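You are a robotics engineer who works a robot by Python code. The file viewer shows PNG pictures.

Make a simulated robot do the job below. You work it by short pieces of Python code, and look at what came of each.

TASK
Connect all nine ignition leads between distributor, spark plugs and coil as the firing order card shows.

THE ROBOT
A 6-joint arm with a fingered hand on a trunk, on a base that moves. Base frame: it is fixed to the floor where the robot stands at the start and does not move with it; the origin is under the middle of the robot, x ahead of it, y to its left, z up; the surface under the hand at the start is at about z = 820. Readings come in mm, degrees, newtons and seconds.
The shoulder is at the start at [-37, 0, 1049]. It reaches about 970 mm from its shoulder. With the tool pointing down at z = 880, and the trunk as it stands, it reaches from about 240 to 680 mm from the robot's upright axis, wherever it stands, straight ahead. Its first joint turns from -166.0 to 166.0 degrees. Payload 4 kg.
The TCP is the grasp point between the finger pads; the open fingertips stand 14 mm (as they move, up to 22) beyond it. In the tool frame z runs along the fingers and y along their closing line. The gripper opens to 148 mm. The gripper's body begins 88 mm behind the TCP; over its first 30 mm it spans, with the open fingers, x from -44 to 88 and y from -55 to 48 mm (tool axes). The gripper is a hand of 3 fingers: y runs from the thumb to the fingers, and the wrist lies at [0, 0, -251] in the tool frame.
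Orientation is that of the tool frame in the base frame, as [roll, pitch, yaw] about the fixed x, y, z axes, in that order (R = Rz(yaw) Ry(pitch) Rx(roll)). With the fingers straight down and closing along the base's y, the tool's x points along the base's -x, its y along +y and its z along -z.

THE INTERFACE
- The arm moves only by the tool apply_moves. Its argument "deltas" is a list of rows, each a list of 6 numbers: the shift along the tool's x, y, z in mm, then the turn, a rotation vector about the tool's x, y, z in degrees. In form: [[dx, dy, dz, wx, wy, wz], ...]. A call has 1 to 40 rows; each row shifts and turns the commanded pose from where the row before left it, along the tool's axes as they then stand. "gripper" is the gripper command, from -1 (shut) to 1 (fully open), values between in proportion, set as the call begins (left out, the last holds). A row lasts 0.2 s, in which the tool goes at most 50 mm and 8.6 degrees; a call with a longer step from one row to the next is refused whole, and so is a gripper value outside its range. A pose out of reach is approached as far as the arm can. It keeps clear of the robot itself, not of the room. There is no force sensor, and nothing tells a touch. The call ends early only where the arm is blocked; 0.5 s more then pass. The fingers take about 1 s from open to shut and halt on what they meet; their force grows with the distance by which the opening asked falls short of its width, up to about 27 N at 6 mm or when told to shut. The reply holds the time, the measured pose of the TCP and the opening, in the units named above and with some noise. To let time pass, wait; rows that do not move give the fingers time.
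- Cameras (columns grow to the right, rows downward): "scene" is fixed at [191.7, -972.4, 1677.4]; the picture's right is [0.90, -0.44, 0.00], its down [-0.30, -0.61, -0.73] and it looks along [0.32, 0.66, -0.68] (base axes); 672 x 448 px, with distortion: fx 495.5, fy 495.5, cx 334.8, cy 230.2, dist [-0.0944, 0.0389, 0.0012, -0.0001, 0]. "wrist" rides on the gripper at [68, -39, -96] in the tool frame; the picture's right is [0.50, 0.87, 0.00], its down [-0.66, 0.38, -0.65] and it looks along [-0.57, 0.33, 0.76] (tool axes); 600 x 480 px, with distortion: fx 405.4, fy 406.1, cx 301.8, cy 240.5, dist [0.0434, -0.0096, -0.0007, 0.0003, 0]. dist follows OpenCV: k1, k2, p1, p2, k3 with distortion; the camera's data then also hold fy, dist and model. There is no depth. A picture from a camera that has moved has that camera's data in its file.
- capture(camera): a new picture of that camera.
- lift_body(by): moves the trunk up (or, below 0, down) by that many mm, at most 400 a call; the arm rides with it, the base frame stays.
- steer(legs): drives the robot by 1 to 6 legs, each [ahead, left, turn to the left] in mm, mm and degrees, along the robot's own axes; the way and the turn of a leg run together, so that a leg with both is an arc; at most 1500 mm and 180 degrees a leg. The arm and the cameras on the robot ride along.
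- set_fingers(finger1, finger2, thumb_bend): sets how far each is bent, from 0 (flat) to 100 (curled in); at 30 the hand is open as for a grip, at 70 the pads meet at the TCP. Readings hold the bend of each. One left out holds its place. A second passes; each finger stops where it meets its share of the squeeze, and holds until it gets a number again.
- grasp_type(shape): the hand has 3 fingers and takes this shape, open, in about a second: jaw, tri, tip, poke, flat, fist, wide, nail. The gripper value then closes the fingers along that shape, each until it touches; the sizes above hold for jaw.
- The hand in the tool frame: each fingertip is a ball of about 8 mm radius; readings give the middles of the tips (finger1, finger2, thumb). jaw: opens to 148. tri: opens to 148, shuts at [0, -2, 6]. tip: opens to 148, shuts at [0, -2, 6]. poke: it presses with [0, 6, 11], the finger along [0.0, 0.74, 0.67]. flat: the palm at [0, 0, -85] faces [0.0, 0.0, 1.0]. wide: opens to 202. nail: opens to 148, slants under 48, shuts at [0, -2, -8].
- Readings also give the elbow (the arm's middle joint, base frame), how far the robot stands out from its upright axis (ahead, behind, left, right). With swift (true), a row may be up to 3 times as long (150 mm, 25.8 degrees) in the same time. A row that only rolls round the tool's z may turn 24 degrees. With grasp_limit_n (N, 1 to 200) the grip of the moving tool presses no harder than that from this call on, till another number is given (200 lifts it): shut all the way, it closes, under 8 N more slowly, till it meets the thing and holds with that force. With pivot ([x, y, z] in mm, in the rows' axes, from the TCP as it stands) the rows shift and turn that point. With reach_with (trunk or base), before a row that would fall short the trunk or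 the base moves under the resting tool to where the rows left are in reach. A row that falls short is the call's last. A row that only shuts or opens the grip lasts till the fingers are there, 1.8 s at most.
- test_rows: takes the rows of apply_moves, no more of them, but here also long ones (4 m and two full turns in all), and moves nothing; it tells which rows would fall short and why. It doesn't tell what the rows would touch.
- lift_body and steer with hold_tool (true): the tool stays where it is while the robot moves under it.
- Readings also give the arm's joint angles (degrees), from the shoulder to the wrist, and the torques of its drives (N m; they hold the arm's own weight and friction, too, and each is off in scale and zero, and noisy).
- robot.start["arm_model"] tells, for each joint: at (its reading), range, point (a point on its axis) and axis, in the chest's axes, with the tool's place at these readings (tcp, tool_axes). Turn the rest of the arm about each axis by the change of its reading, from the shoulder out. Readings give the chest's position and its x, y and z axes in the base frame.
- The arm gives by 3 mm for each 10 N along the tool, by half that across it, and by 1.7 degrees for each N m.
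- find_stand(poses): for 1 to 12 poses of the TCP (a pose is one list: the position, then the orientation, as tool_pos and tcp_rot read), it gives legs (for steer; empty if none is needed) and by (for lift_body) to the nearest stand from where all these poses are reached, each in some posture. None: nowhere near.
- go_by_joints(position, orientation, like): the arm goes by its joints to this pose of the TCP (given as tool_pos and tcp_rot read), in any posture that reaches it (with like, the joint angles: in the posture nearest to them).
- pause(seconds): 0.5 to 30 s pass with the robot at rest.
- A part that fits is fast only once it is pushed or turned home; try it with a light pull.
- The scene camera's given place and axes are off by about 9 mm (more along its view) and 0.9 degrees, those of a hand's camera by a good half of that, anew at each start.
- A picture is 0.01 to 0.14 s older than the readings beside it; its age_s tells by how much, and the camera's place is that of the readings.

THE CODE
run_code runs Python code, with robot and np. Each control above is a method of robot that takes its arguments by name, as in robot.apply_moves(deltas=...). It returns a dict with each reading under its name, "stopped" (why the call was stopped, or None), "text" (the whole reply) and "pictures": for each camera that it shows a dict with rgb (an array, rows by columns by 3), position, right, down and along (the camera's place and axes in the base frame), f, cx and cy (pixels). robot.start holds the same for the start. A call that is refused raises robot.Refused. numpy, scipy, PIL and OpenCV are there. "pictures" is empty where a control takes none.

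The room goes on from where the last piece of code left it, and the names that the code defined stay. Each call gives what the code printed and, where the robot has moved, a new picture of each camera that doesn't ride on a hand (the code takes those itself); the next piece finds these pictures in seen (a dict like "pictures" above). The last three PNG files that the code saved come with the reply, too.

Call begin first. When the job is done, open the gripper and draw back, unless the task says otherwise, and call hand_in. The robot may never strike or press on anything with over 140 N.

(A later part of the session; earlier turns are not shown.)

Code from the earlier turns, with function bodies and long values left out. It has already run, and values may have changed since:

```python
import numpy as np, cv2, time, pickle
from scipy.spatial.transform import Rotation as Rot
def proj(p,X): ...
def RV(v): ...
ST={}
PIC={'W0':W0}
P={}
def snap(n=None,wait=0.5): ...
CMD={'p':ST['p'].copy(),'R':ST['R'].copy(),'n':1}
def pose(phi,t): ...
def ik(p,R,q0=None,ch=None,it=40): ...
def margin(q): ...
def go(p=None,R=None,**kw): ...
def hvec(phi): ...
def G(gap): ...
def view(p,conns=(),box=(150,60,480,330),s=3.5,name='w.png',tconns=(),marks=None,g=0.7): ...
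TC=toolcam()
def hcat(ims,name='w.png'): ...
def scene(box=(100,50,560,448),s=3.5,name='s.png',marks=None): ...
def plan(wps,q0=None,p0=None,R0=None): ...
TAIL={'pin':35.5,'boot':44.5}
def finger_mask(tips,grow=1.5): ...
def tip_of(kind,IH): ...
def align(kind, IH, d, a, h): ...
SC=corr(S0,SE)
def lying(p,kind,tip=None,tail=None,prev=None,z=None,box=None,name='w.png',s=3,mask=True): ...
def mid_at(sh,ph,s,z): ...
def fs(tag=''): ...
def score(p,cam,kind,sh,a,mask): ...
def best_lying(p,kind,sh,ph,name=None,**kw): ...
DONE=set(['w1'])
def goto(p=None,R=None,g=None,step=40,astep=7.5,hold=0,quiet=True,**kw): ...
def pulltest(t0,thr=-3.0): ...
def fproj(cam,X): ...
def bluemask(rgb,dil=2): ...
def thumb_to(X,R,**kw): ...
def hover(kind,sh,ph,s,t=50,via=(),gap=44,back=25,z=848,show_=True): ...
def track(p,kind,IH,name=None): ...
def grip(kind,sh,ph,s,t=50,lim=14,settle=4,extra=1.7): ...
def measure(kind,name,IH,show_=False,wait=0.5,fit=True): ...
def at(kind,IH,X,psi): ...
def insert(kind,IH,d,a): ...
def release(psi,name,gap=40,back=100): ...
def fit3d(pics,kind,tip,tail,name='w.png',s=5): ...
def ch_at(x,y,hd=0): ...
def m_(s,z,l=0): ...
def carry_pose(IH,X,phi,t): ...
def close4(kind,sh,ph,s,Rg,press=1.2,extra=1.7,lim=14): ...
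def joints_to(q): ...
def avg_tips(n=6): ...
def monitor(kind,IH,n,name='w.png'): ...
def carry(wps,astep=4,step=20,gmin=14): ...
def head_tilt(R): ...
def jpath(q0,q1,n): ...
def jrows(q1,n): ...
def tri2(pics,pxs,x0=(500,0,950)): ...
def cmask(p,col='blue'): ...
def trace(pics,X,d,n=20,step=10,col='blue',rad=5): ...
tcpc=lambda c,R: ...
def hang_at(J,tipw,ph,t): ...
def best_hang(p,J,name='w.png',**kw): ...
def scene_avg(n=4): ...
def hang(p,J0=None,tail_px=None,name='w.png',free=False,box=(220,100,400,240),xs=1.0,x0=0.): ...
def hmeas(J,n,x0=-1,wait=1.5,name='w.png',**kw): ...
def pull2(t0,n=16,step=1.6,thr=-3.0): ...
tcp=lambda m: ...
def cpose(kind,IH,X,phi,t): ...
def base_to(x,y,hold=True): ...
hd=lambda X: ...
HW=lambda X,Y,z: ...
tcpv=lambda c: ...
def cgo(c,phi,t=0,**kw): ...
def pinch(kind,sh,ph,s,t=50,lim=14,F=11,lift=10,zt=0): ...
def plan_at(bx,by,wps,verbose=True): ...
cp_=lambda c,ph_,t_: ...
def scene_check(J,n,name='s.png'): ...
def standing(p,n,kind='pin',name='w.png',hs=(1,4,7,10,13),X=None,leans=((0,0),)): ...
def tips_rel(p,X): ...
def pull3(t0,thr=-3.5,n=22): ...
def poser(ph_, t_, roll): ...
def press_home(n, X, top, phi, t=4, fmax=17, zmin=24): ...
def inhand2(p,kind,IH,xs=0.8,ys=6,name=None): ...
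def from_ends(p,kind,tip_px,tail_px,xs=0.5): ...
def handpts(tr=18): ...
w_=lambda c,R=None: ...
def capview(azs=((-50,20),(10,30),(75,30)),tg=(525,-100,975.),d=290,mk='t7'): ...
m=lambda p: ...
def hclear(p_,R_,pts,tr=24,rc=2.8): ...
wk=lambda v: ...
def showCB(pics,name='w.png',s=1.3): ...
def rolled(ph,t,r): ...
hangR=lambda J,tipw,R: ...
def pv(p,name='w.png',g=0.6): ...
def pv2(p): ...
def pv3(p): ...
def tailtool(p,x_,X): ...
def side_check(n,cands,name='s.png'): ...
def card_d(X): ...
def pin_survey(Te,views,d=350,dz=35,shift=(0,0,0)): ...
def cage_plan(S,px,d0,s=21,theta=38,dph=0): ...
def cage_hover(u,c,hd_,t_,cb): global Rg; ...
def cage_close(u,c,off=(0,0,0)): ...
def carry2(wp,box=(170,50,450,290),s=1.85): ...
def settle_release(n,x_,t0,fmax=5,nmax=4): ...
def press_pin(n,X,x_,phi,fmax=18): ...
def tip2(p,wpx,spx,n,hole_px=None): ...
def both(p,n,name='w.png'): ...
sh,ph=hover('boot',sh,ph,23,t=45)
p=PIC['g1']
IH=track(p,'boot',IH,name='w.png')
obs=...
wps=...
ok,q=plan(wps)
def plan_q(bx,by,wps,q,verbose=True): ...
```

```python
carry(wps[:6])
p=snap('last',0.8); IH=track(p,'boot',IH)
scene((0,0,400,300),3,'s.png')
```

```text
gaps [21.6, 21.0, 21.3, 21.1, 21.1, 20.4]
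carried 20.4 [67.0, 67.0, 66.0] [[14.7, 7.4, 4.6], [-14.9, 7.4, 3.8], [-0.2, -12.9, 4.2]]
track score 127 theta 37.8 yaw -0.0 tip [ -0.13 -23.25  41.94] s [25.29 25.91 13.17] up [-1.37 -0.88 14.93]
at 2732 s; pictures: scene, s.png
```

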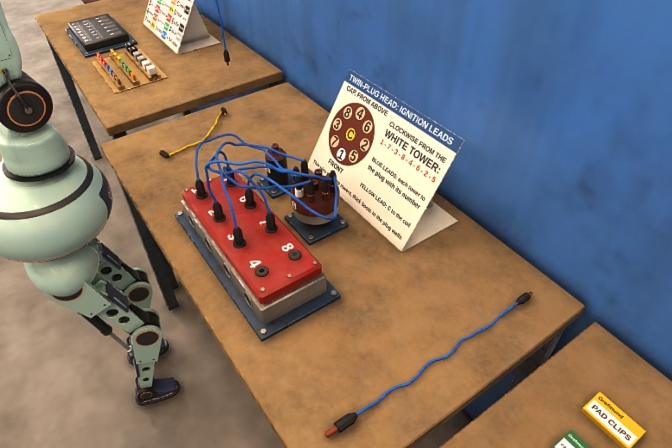

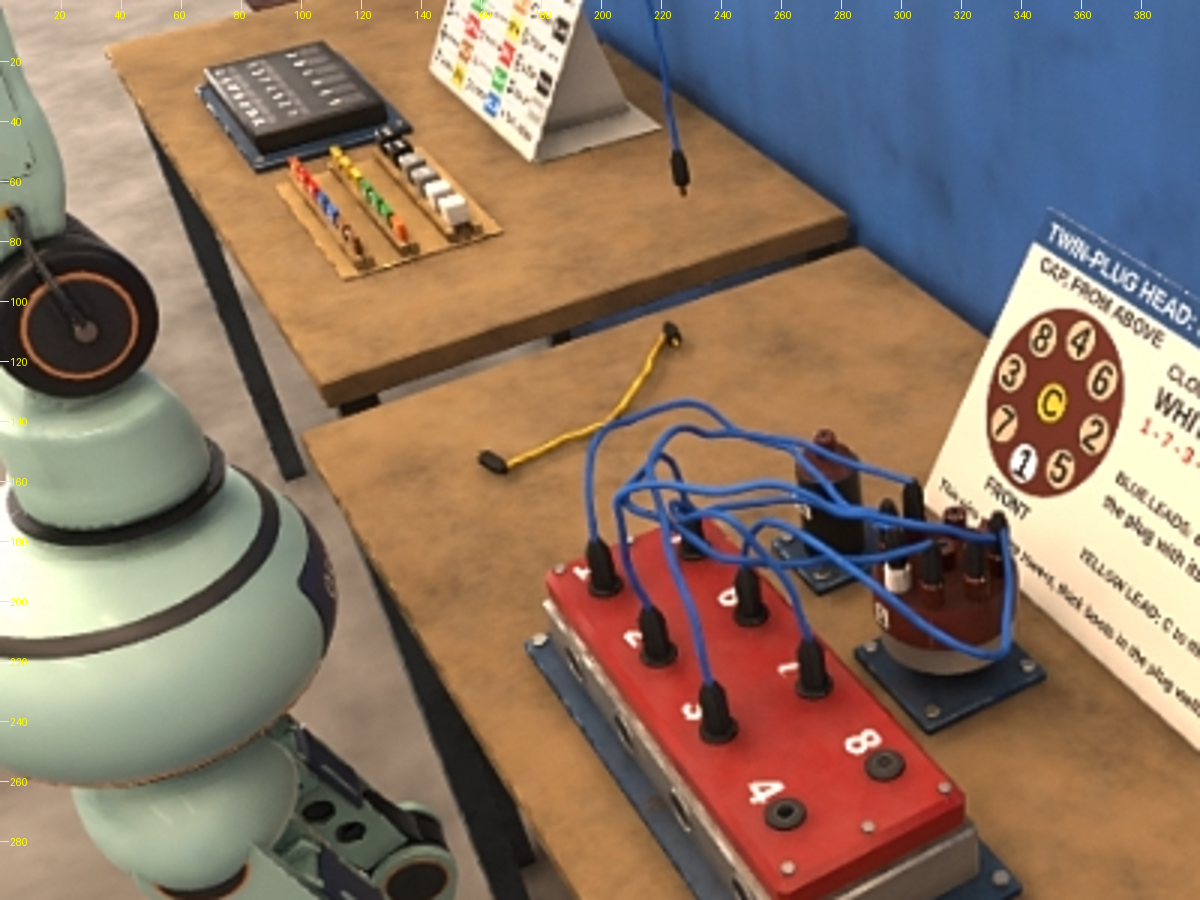

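```python
carry([at('boot',IH,(440,330,1420),-160),at('boot',IH,(440,200,1490),-160)])
p=snap('last',0.8); IH=track(p,'boot',IH)
s=scene((100,0,400,250),3.5,'s.png',marks=[tuple(proj(SC,np.array([562,245,z]))) for z in (1050,1100,1150)])
```

```text
gaps [21.2, 20.8]
carried 20.8 [67.0, 67.0, 66.0] [[14.7, 7.4, 4.6], [-14.9, 7.4, 3.8], [0.1, -13.0, 3.5]]
track score 126 theta 38.4 yaw -0.0 tip [ -0.09 -23.86  41.61] s [25.43 26.04 13.6 ] up [-1.47 -0.97 15.2 ]
at 2740 s; pictures: scene, s.png
```

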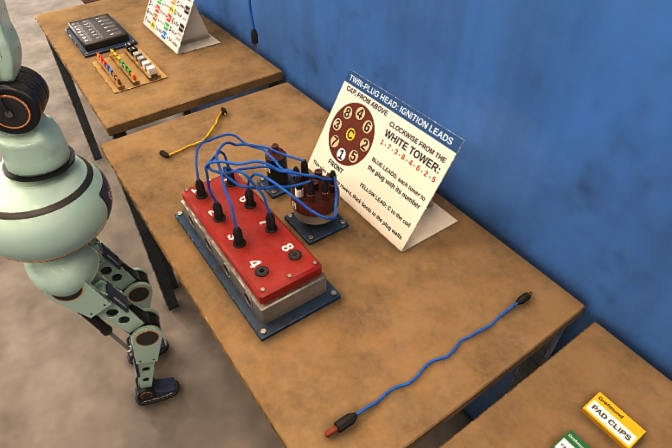

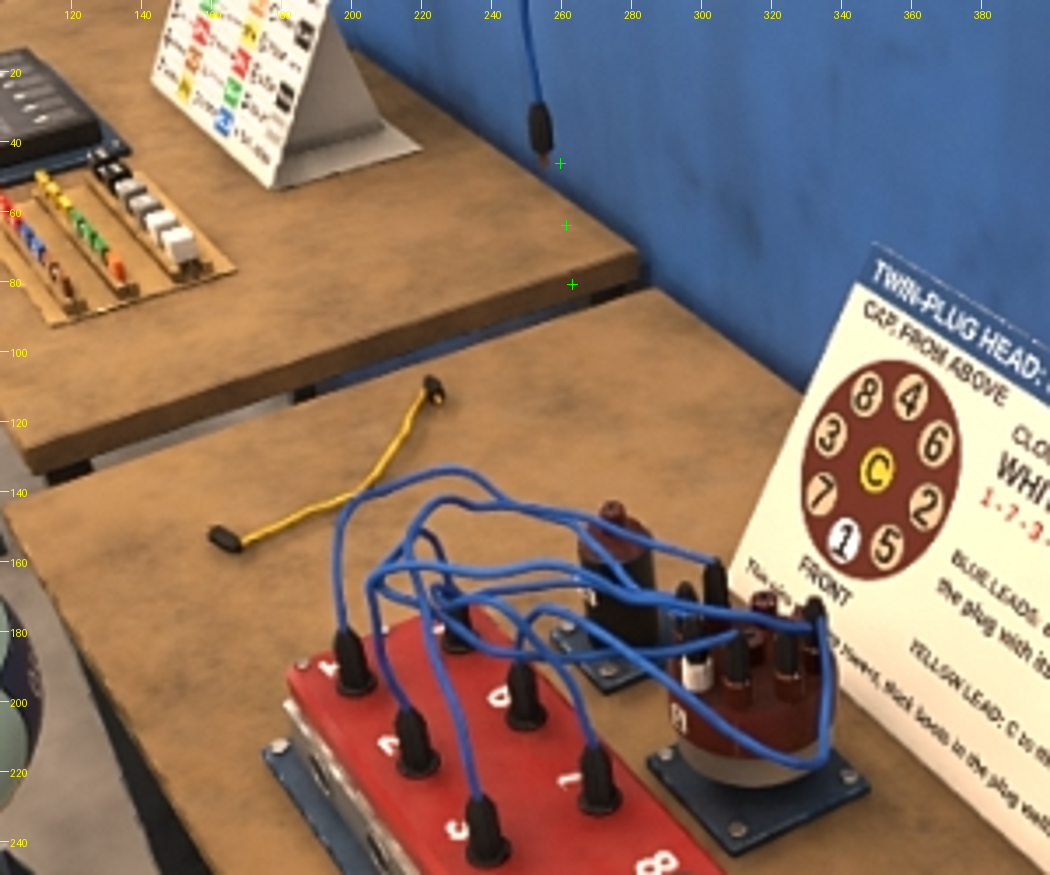

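```python
base_to(-50,-220,hold=False); fs()
psi=203
carry([at('boot',IH,(470,-380,1460),psi),at('boot',IH,(570,-460,1370),psi),at('boot',IH,(615,-470,1230),psi)])
p=snap('last',0.8); IH=track(p,'boot',IH)
s=scene((200,50,620,400),2.8,'s.png',marks=[tuple(proj(SC,np.array([735,-420,z]))) for z in (820,870,920)])
```

```text
base [-54.3, -223.2, -0.5] None gap 21.8
 21.8 [67.0, 67.0, 65.0] [[14.7, 7.4, 4.6], [-14.9, 7.4, 3.8], [-0.2, -14.1, 2.9]]
gaps [21.8, 21.8, 21.8]
carried 21.8 [67.0, 67.0, 65.0] [[14.7, 7.4, 4.6], [-14.9, 7.4, 3.8], [-0.2, -14.1, 2.9]]
track score 129 theta 39.0 yaw -0.0 tip [ -0.13 -24.3   41.54] s [25.67 26.28 13.45] up [-1.38 -0.87 16.4 ]
at 2753 s; pictures: scene, s.png
```

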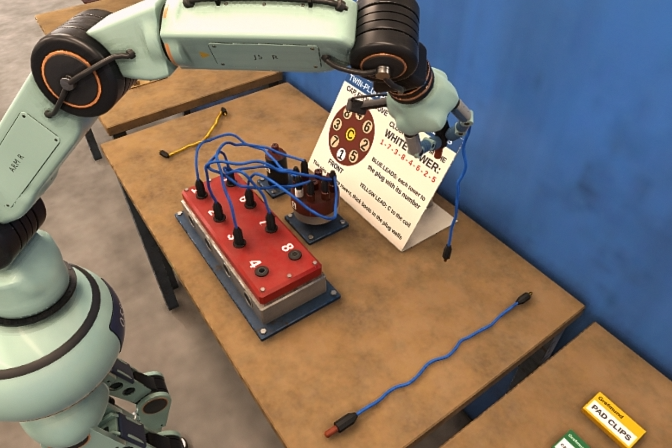

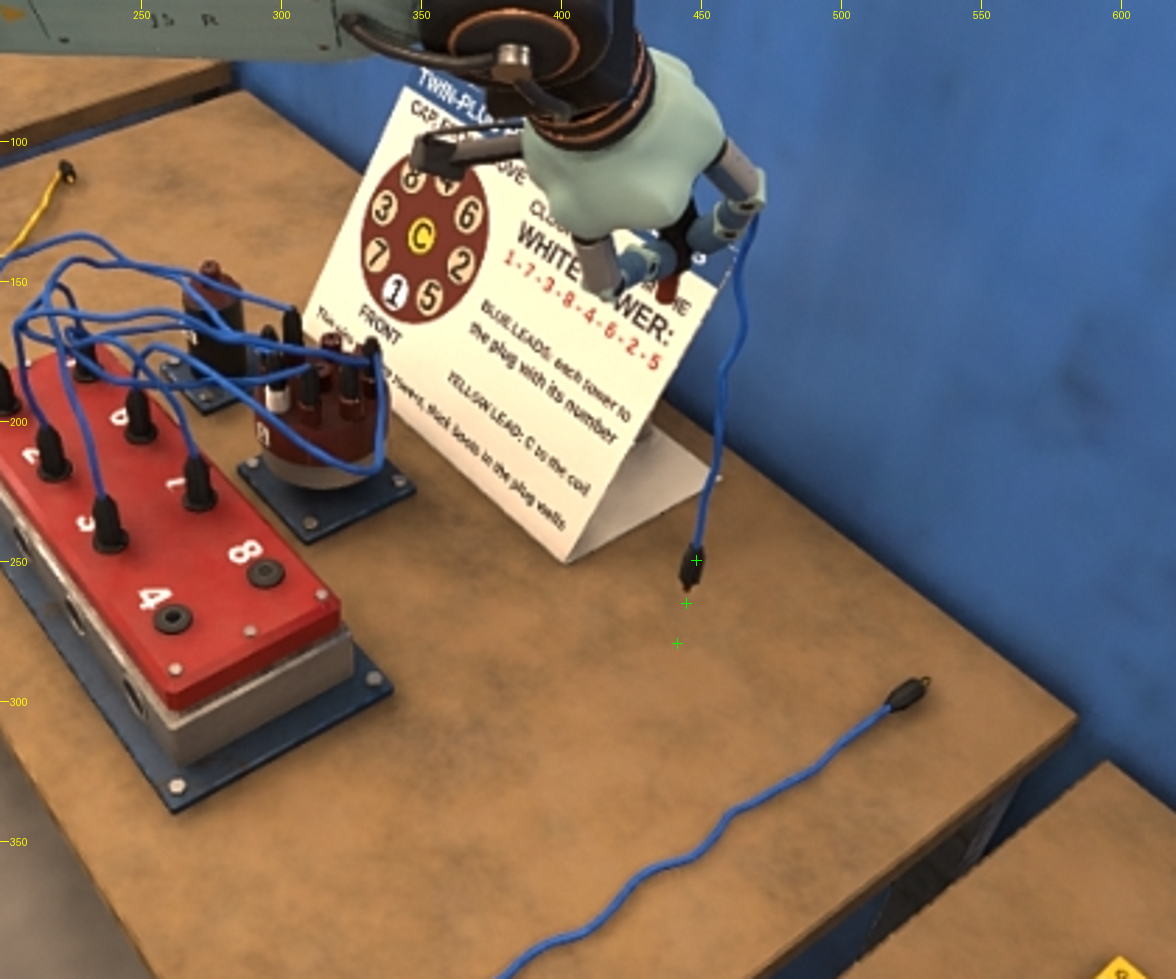

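```python
carry([at('boot',IH,(622,-478,1175),psi),at('boot',IH,(580,-455,1135),psi),at('boot',IH,(515,-400,1075),psi),at('boot',IH,(455,-335,1000),psi),at('boot',IH,P['w8']+[0,0,17],psi)],step=14)
IH,d,a=measure('boot','w8',IH,show_=True)
s=scene((150,100,550,380),2.8,'s.png')
```

```text
gaps [21.8, 21.8, 21.8, 22.0, 22.0]
carried 22.0 [67.0, 67.0, 65.0] [[14.7, 7.4, 4.6], [-15.1, 5.6, 3.9], [-0.2, -14.1, 2.9]]
track score 108 theta 38.6 yaw -0.1 tip [ -0.23 -24.01  42.01] s [25.85 25.25 13.77] up [-1.25  0.6  16.62]
rings [('w8', np.float64(6.74))] off [-1.1  -1.67 -0.68] rms 0.28
tip-socket [ 2.42  1.07 17.57] tilt [0.21 0.17]
at 2762 s; pictures: scene, w.png, s.png
```

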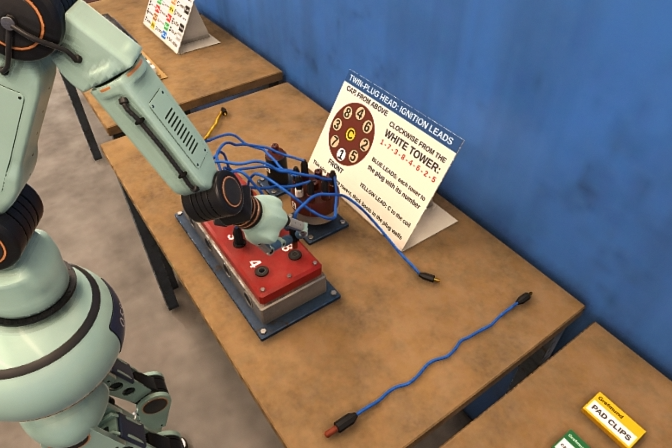

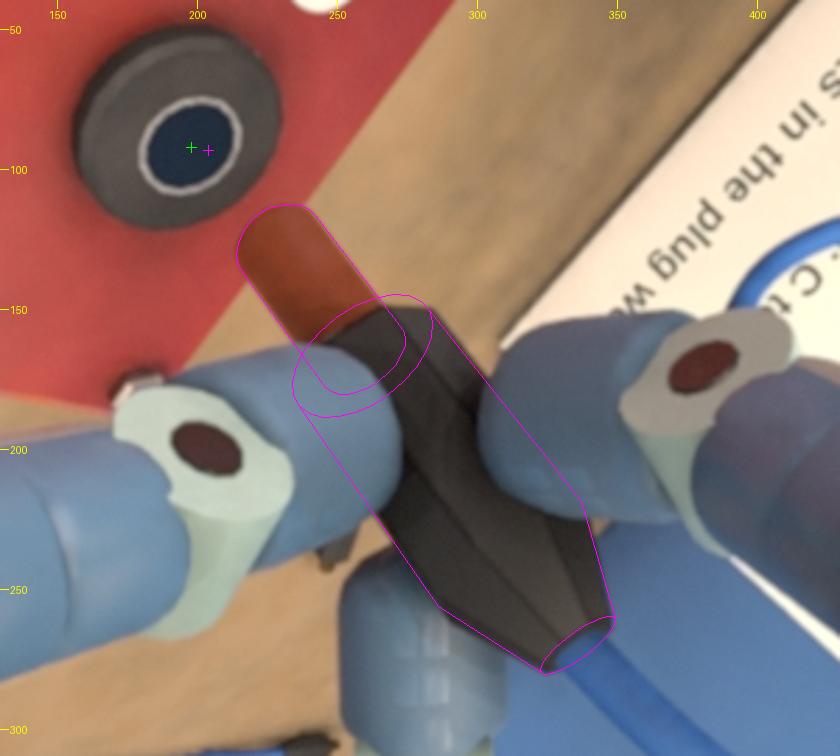

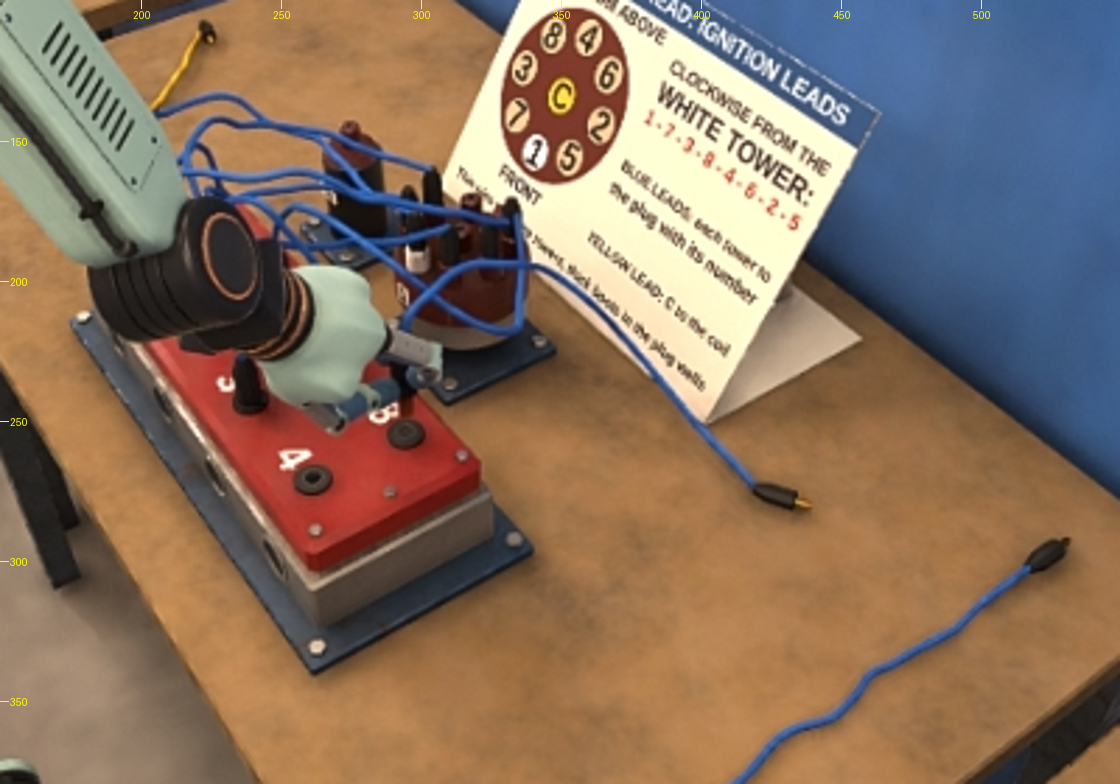

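```python
align('boot',IH,d,a,9)
IH,d,a=measure('boot','w8',IH,show_=True)
```

```text
track score 93 theta 38.8 yaw 0.0 tip [ -0.15 -24.53  42.17] s [26.28 25.7  14.14] up [-1.36  0.48 16.46]
rings [('w8', np.float64(6.69))] off [-1.37 -2.34 -1.15] rms 0.42
tip-socket [ 0.14 -0.17  9.41] tilt [0.07 0.18]
at 2763 s; pictures: scene, w.png
```

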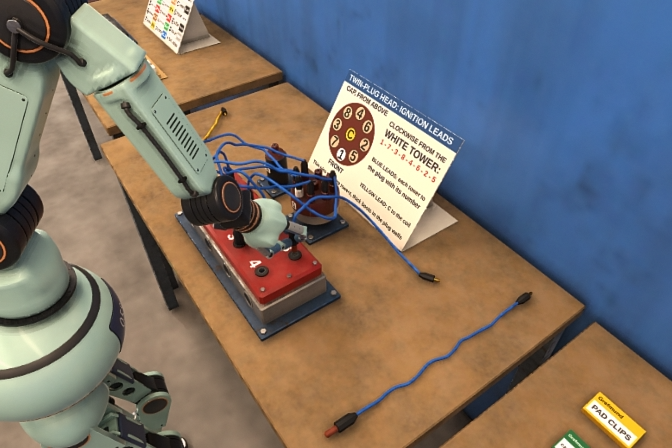

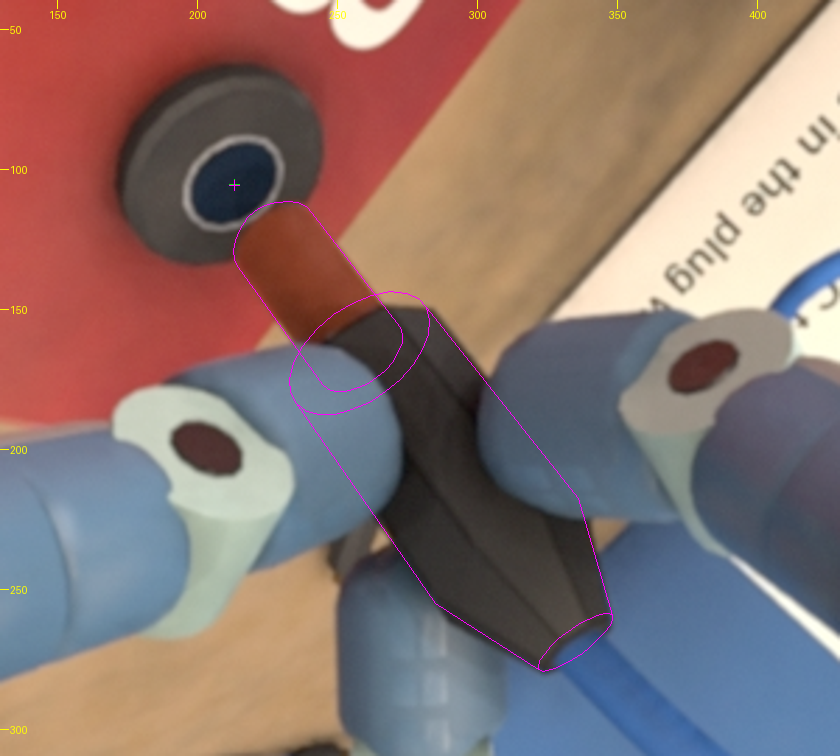

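```python
ok,h,t0=insert('boot',IH,d+0.2*hvec(psi),a); print(ok,h)
if ok: pulltest(t0)
p=snap('ins',0.5); view(p,box=(130,40,430,310),s=2.8,name='w.png')
```

```text
2.1:(-1,-0,0.8) 0.6:(-1,-0,0.9) -0.9:(0,0,-0.4) -2.4:(1,-0,-0.3) -3.9:(-0,-0,0.4) -5.4:(-0,0,-0.1) -6.9:(1,0,-1.0) -8.4:(1,0,-0.6)
-9.9:(2,1,-0.3) -11.4:(-0,0,3.6) -12.9:(0,-0,2.7) -14.4:(0,1,1.2) -15.9:(0,1,2.1) -17.4:(1,1,4.2) -18.9:(1,2,4.5) -20.4:(1,1,5.4) -21.9:(1,0,7.7) -23.4:(2,1,8.0) -24.9:(0,1,10.8) -26.4:(1,1,6.5) -27.9:(0,-0,7.7) -29.4:(-0,-0,8.9) -30.9:(1,0,9.3) -32.4:(0,-0,12.9) -33.9:(1,1,15.3) -35.4:(-3,1,21.6)
 23.1 [67.0, 67.0, 66.0] [[15.1, 7.9, 3.2], [-14.1, 8.0, 3.0], [0.3, -8.8, 2.0]]
True -35.4
pull 17.7 14.0 12.6 11.8 5.5 4.8 1.9 -1.2 -1.4 -4.7
dev [ 1.28 -1.33  7.41] [ 0.17 -0.45  0.3 ]
press 17.5
at 2785 s; pictures: scene, w.png
```

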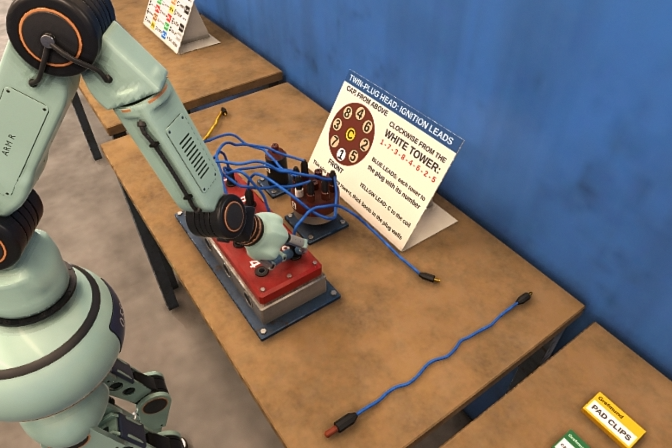

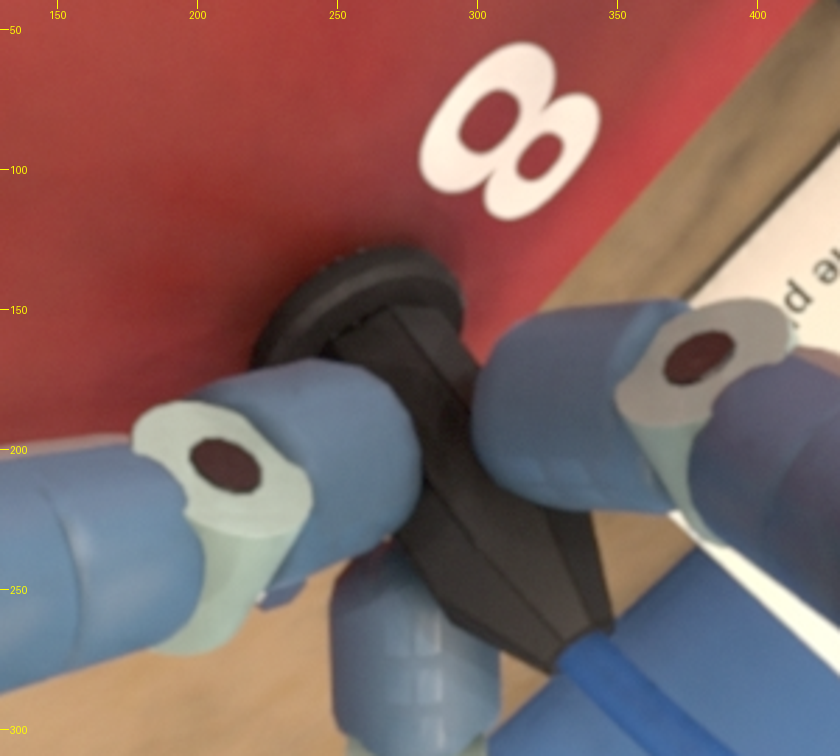

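```python
goto(g=G(38),hold=3,grasp_limit_n=200); goto(CMD['p']+hvec(psi)*22+[0,0,16],step=8); go(CMD['p']+hvec(psi)*50+[0,0,25],step=12); DONE.add('w8')
p=snap('rel',0.5); view(p,box=(100,0,500,330),s=2.2,name='w.png')
s=scene((150,100,550,380),2.8,'s.png'); print(CMD['p'],ST['r']['joint angles'])
```

```text
[ 351.44 -322.1   989.29] [29.7, 16.5, 0.0, 141.3, 102.5, 32.6, -149.9]
at 2790 s; pictures: scene, w.png, s.png
```

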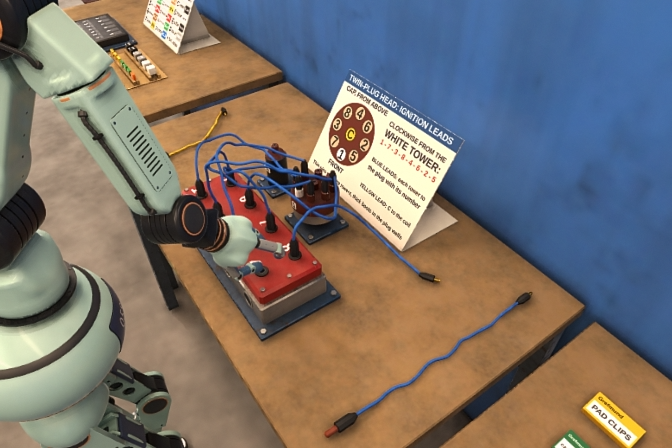

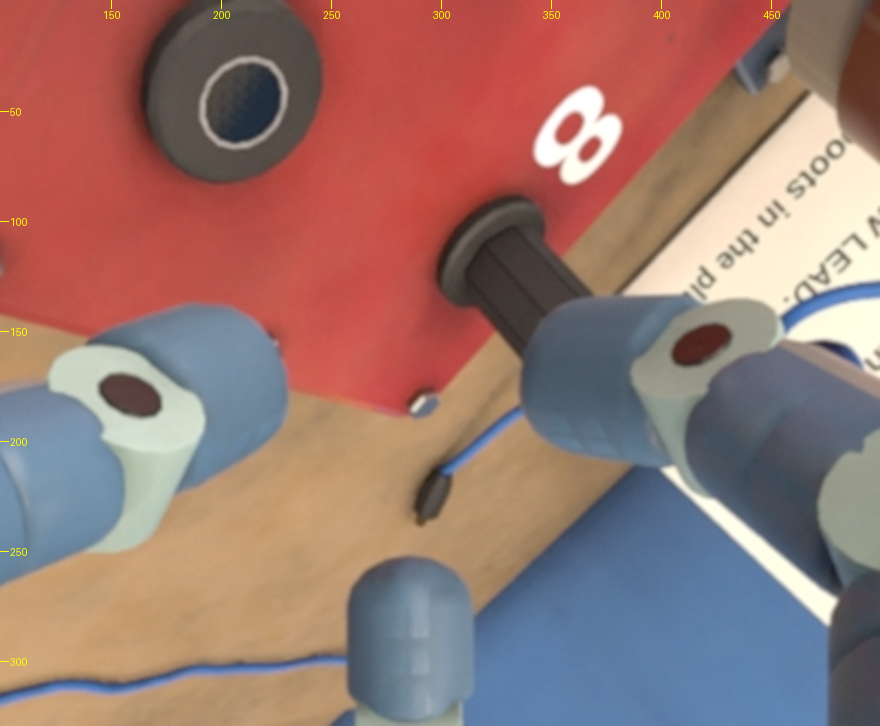

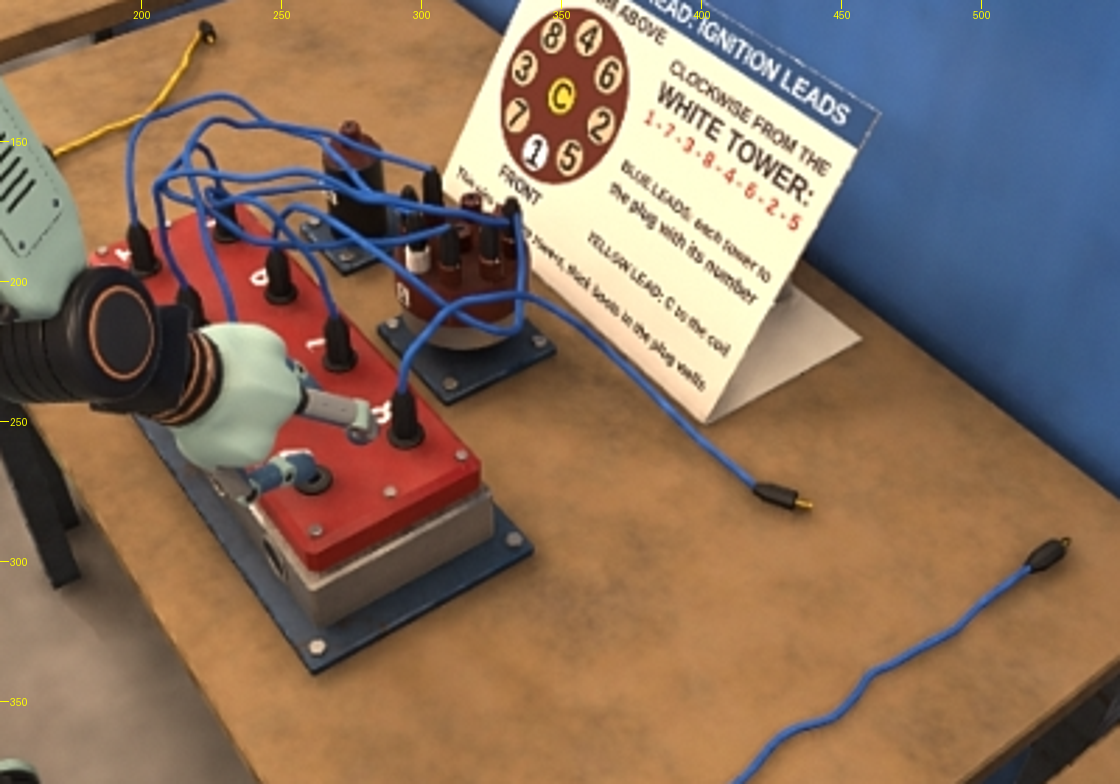

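```python
q=ST['r']['joint angles']
w0=[(CMD['p']+[30,-50,60],CMD['R']),(np.array([420,-450,1130.]),pose(195,-15)),(np.array([400,-480,1130.]),pose(190,10))]
ok,q1=plan(w0)
shb=np.array([358,-634,829.]);phb=189
for b in [(60,-450),(100,-560),(115,-640),(40,-560),(0,-450)]:
    plan_q(*b,[(np.array([b[0]+380,b[1]-100,1130.]),pose(190,10)),(np.array([440,-620,960.]),pose(189,35)),(mid_at(shb,phb,58,893),pose(189,46)),(mid_at(shb,phb,28,835),pose(189,46)),cpose('boot',IH,(335,-620,950),185,35),cpose('boot',IH,(350,-560,1050),175,0)],q1)
obs=[P['w3']+[0,0,z] for z in range(20,160,10)]+[P['w7']+[0,0,z] for z in range(20,120,10)]+[P['w8']+[0,0,z] for z in range(20,120,10)]
for psi in (150,160,170):
    print(psi,'clear %.0f %.0f'%(hclear(*at('boot',IH,P['w4']+[0,0,17],psi),obs,tr=16),hclear(*at('boot',IH,P['w4']+[0,0,-23],psi),obs,tr=27)))
    for b in [(-105,-400),(-105,-460),(-70,-500),(-105,-540)]:
        plan_q(*b,[cpose('boot',IH,(380,-520,1080),170,0),at('boot',IH,(370,-420,1030),psi),at('boot',IH,P['w4']+[0,0,17],psi),at('boot',IH,P['w4']+[0,0,-23],psi),at('boot',IH,P['w4']+[0,0,15]+hvec(psi)*50,psi)],q1)
```

```text
path: margin 9 jump 10 min|q5| 33 end [  35.   12.    0.  131.   76.   36. -124.]
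path: margin 23 jump 22 min|q5| 35 end [ 31.  15.   0. 100.  17.  52. -55.]
path: margin 38 jump 5 min|q5| 56 end [ 27.  26.   0.  81.  -4.  77. -36.]
(60, -450) margin 18 jump 6 q5 50 107/-3/68/-20 94/-13/73/-17 89/-16/77/-13 93/-17/68/-12 106/-12/68/-15 128/1/49/-15
(100, -560) margin 9 jump 7 q5 49 107/-3/68/-20 107/-7/68/-7 103/-9/70/-5 106/-10/61/-4 119/-6/63/-5 137/0/49/5
(115, -640) margin 9 jump 7 q5 49 107/-3/68/-20 110/-2/67/-1 106/-3/69/-1 109/-3/59/0 122/0/61/0 138/-1/49/24
(40, -560) margin 19 jump 6 q5 50 107/-3/68/-20 93/-7/75/-8 89/-8/79/-7 92/-9/70/-6 107/-5/69/-6 128/0/49/5
(0, -450) margin 28 jump 6 q5 52 107/-3/68/-20 79/-12/81/-17 73/-15/86/-15 78/-16/78/-14 93/-11/75/-15 118/1/51/-12
150 clear 14 14
(-105, -400) margin 11 jump 26 q5 23 88/1/65/-4 132/-77/25/109 131/-87/35/139 131/-96/35/150 135/-85/38/144
(-105, -460) margin 17 jump 21 q5 29 91/0/64/2 129/-72/32/112 125/-77/39/135 125/-85/38/145 128/-75/41/140
(-70, -500) margin 15 jump 19 q5 32 99/0/61/7 132/-69/37/117 125/-72/42/137 125/-79/41/146 127/-69/45/141
(-105, -540) margin 24 jump 17 q5 35 92/0/63/12 123/-65/40/113 114/-67/44/130 115/-72/42/137 116/-65/47/134
160 clear 30 30
(-105, -400) margin 6 jump 41 q5 16 88/1/65/-4 135/-87/17/108 135/-102/30/143 135/-113/32/156 141/-101/33/149
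(-105, -460) margin 12 jump 29 q5 22 91/0/64/2 133/-80/23/109 130/-90/33/138 130/-100/33/149 134/-88/36/143
(-70, -500) margin 11 jump 25 q5 26 99/0/61/7 136/-77/29/114 130/-84/37/139 130/-92/37/149 133/-81/40/144
(-105, -540) margin 19 jump 22 q5 29 92/0/63/12 127/-72/32/110 120/-77/38/131 120/-84/37/139 124/-75/41/136
170 clear 35 32
(-105, -400) margin 1 jump 76 q5 8 88/1/65/-4 136/-104/8/114 139/-121/25/150 139/-132/30/162 146/-121/29/156
(-105, -460) margin 7 jump 44 q5 14 91/0/64/2 135/-90/15/108 134/-106/28/142 134/-117/30/154 140/-105/31/148
(-70, -500) margin 7 jump 32 q5 19 99/0/61/7 139/-87/21/112 134/-98/32/142 134/-108/33/154 139/-96/35/147
(-105, -540) margin 16 jump 27 q5 22 92/0/63/12 130/-79/23/107 124/-89/32/133 125/-98/32/143 130/-89/35/139
at 2790 s; pictures: none, as the robot has not moved
```

```python
for w in w0: go(*w,astep=5,step=20,g=G(44))
base_to(0,-480,hold=False)
go(np.array([420,-640,960.]),pose(189,32),astep=6,step=25)
p=snap('lk',0.6); view(p,box=(0,0,600,480),s=2,name='w.png')
```

```text
base [7.3, -483.1, -0.5] None gap 45.5
at 2801 s; pictures: scene, w.png
```

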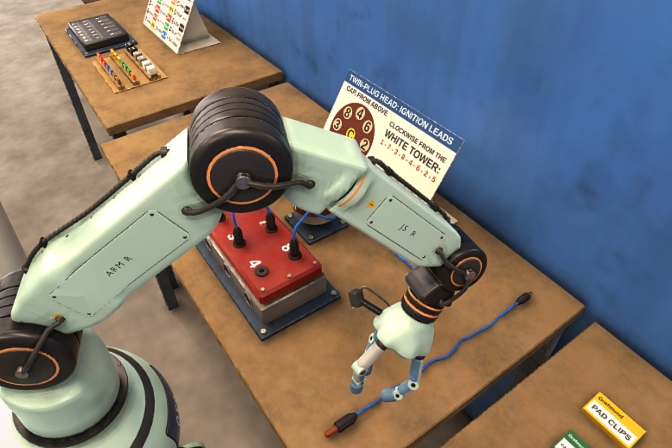

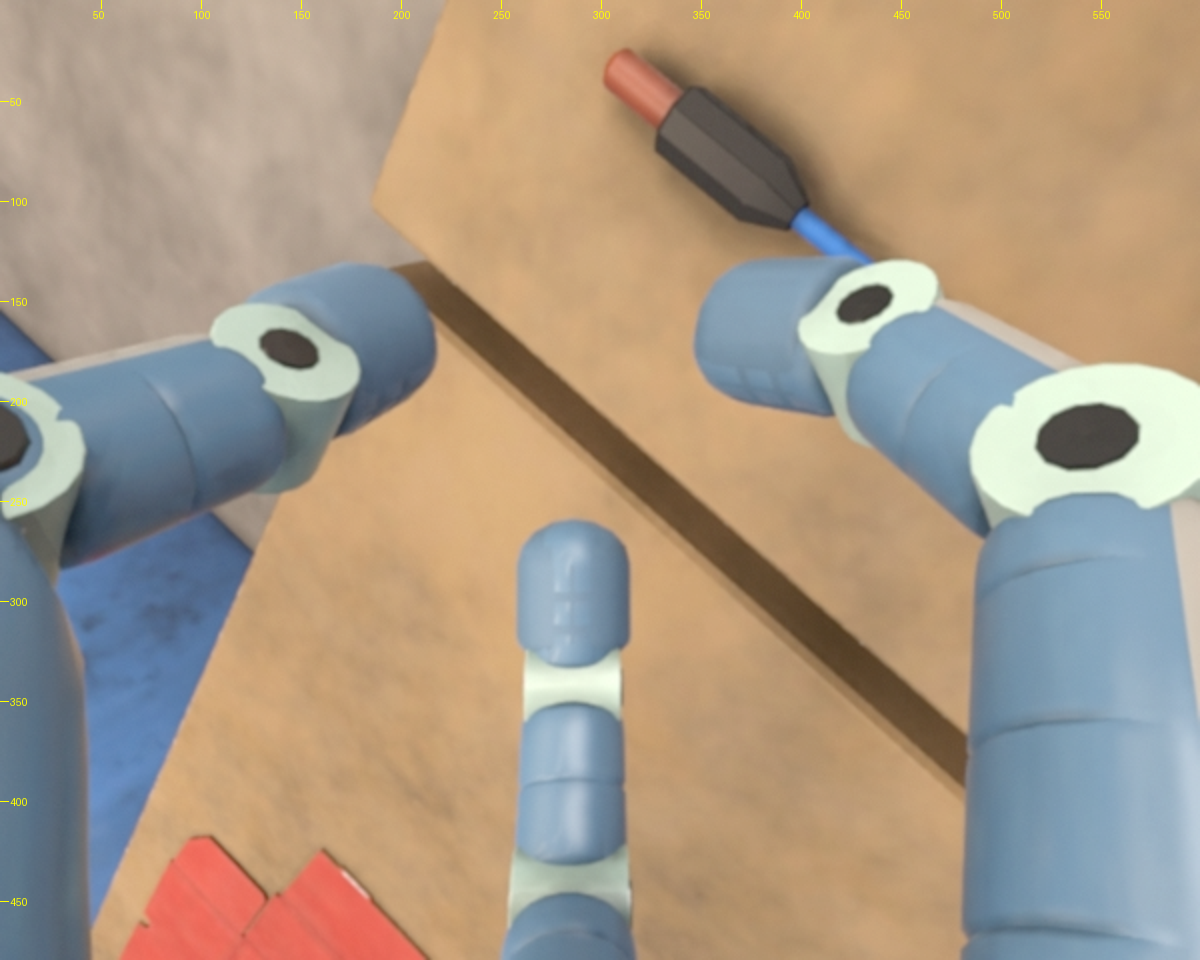

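```python
sh,ph=lying(p,'boot',(306,31),(399,108),name=None)
sh,ph=best_lying(p,'boot',sh,ph)
sh,ph=hover('boot',sh,ph,23,t=45)
print(ST['r']['joint angles'])
```

```text
len 68.0 lying sh [ 358.81 -633.39  829.3 ] ph -170.7 res 0.23 n 173
score 171 lying sh [ 358.79 -633.39  829.3 ] ph -170.7 res 0.23 n 174
path: margin 31 jump 6 min|q5| 80 end [ 10.  55.   0.  79. -14.  84. -14.]
path: margin 33 jump 2 min|q5| 80 end [ 11.  60.   0.  79. -14.  80. -13.]
score 146 lying sh [ 358.98 -632.94  829.3 ] ph -171.1 res 0.26 n 156
[10.7, 59.7, 0.0, 79.3, -13.7, 79.8, -12.5]
at 2803 s; pictures: scene, w.png
```

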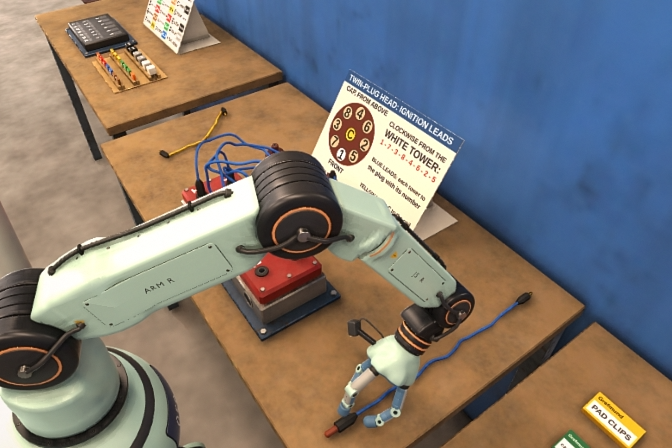

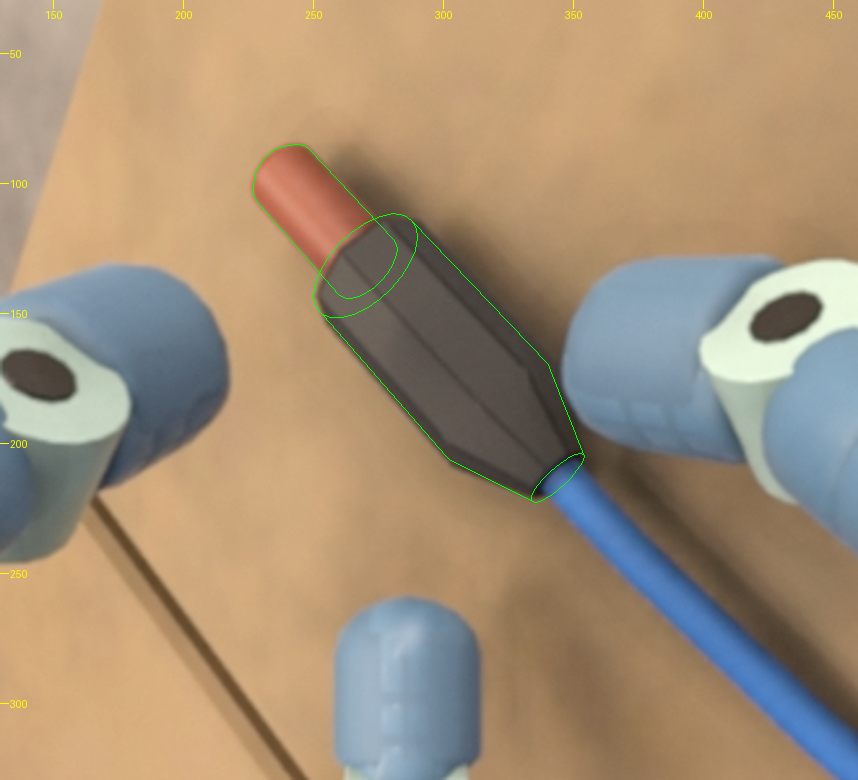

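```python
IH=pinch('boot',sh,ph,24,t=46,lim=20,F=7)
p=PIC['g1']; IH=track(p,'boot',IH,name='w.png'); fs()
```

```text
contact 842.4 [ 0.21 -0.03  2.22] [-0.64  0.11 -2.06]
press 2.6/10.0/36.3 2.2/8.7/34.9 3.7/8.9/35.0 6.3/9.4/34.6 10.1/9.6/35.8
ask 22.7 [66.0, 67.0, 64.0] [[14.8, 6.5, 3.0], [-14.0, 5.6, 3.6], [-0.2, -15.3, 4.3]]
shut 22.7 [67.0, 67.0, 64.0] [[14.8, 6.5, 3.0], [-14.0, 5.6, 3.6], [-0.2, -15.3, 4.3]]
score 124 inhand sh [  0.33 -11.2   23.07] theta 41.6 yaw 0.0 tip [  0.34 -26.48  40.26] res 0.31 n 117 | finger s [26.43 26.63 14.15] up [-0.57 -1.08 14.6 ]
track score 124 theta 41.7 yaw 0.0 tip [  0.35 -26.48  40.22] s [26.4 26.6 14.1] up [-0.54 -1.04 14.62]
 22.0 [66.0, 67.0, 65.0] [[15.0, 6.8, 3.7], [-14.4, 7.3, 3.9], [0.7, -12.7, 2.8]]
at 2818 s; pictures: scene, w.png
```

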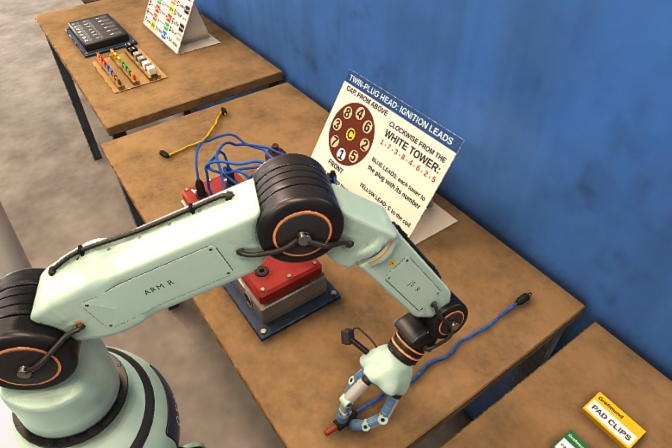

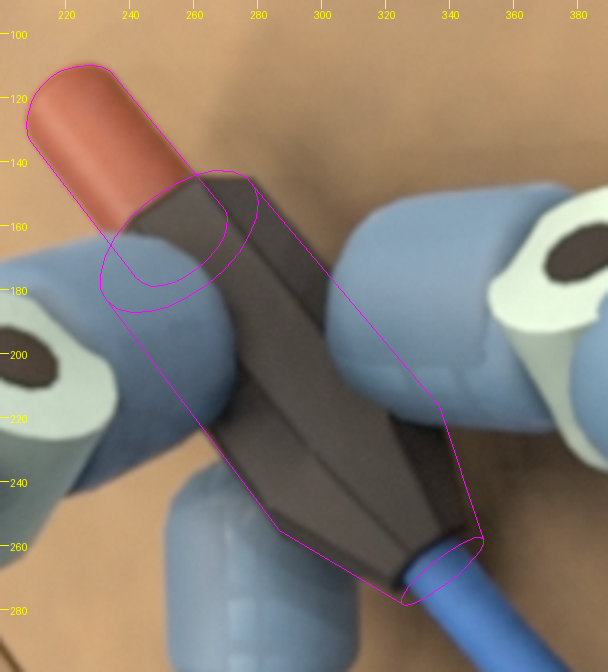

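```python
psi=160
carry([cpose('boot',IH,(350,-625,910),187,38),cpose('boot',IH,(400,-540,1010),176,8)],step=15)
base_to(-95,-520,hold=True); fs()
carry([at('boot',IH,(405,-410,1015),psi),at('boot',IH,P['w4']+[8,-15,45],psi),at('boot',IH,P['w4']+[0,0,19],psi)],step=14,astep=3)
IH,d,a=measure('boot','w4',IH,show_=True)
s=scene((150,100,550,380),2.8,'s.png'); print(ST['r']['joint angles'])
```

```text
gaps [21.8, 21.0]
carried 21.0 [66.0, 67.0, 65.0] [[15.0, 6.8, 3.7], [-14.4, 7.3, 3.9], [-0.2, -13.1, 3.5]]
base [-97.8, -518.2, -0.1] None gap 21.4
 21.4 [66.0, 67.0, 65.0] [[15.0, 6.8, 3.7], [-14.4, 7.3, 3.9], [-0.2, -13.1, 3.5]]
gaps [21.1, 21.0, 21.0]
carried 21.0 [66.0, 67.0, 65.0] [[15.0, 6.8, 3.7], [-14.4, 7.3, 3.9], [0.5, -12.9, 4.2]]
track score 93 theta 40.0 yaw 0.1 tip [  0.36 -25.08  41.64] s [26.53 26.74 13.5 ] up [-0.01 -0.52 14.75]
rings [('w4', np.float64(6.74))] off [-1.38 -1.45 -0.49] rms 0.28
tip-socket [ 4.33  0.01 19.6 ] tilt [ 1.49 -0.56]
[-43.7, 25.6, 0.0, 124.6, -85.1, 39.5, 138.4]
at 2832 s; pictures: scene, w.png, s.png
```

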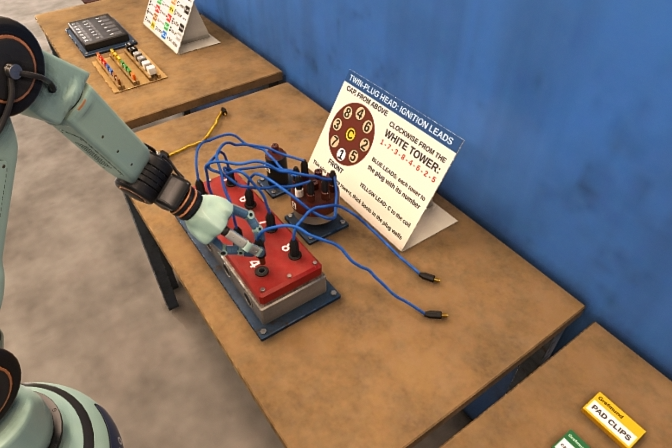

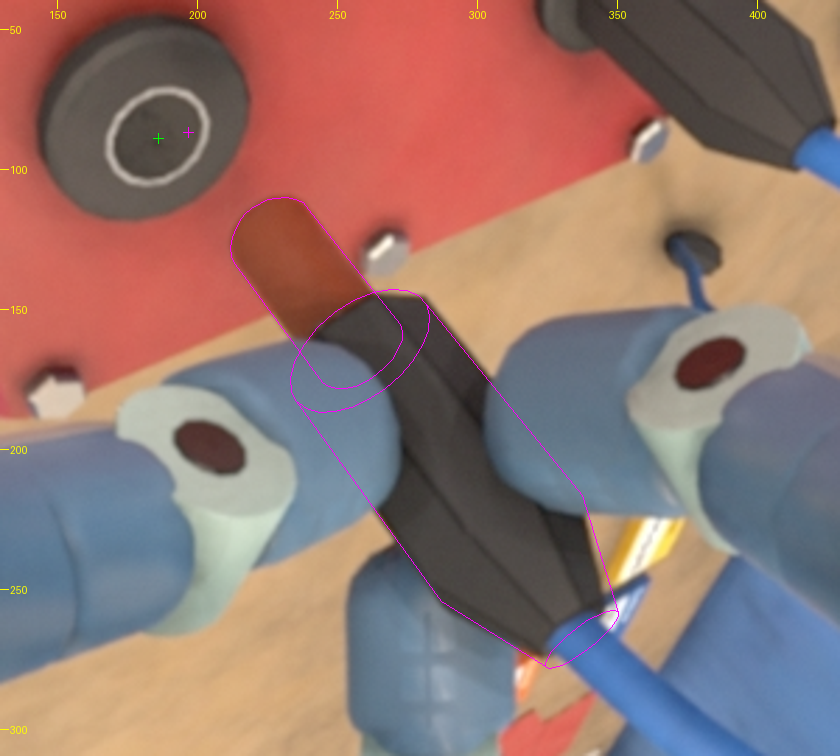

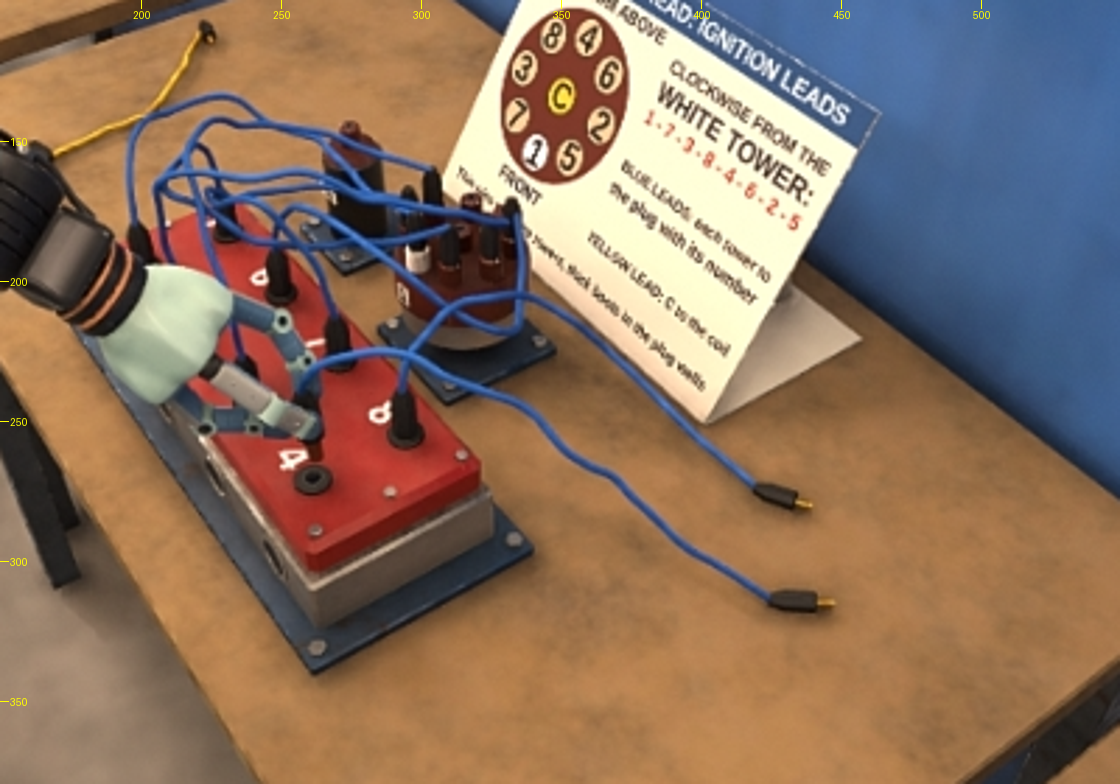

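```python
p=PIC['last']
tp=proj(TC,tip_of('boot',IH)); print(tp,proj(TC,IH[0]-IH[1]*TAIL['boot']))
IH2=from_ends(p,'boot',tp,np.array([334.5,264.5]))
print(score(p,TC,'boot',*IH,finger_mask(p['tips'])),score(p,TC,'boot',*IH2,finger_mask(p['tips'])))
hcat([view(p,tconns=[('boot',)+I_],box=(200,90,390,300),s=3.2,name=None) for I_ in (IH,IH2)]+[view(p,box=(200,90,390,300),s=3.2,name=None)],'w.png')
```

```text
[224.6  121.28] [337.4  267.87]
th 38.7 yaw -0.8 tip [ -0.45 -24.97  43.27] s [27.96 27.69 15.06] up [-0.09 -0.61 14.98] res [-0. -0. -0. -0.  0.]
92.95780087057375 91.03103103474845
at 2832 s; pictures: w.png
```

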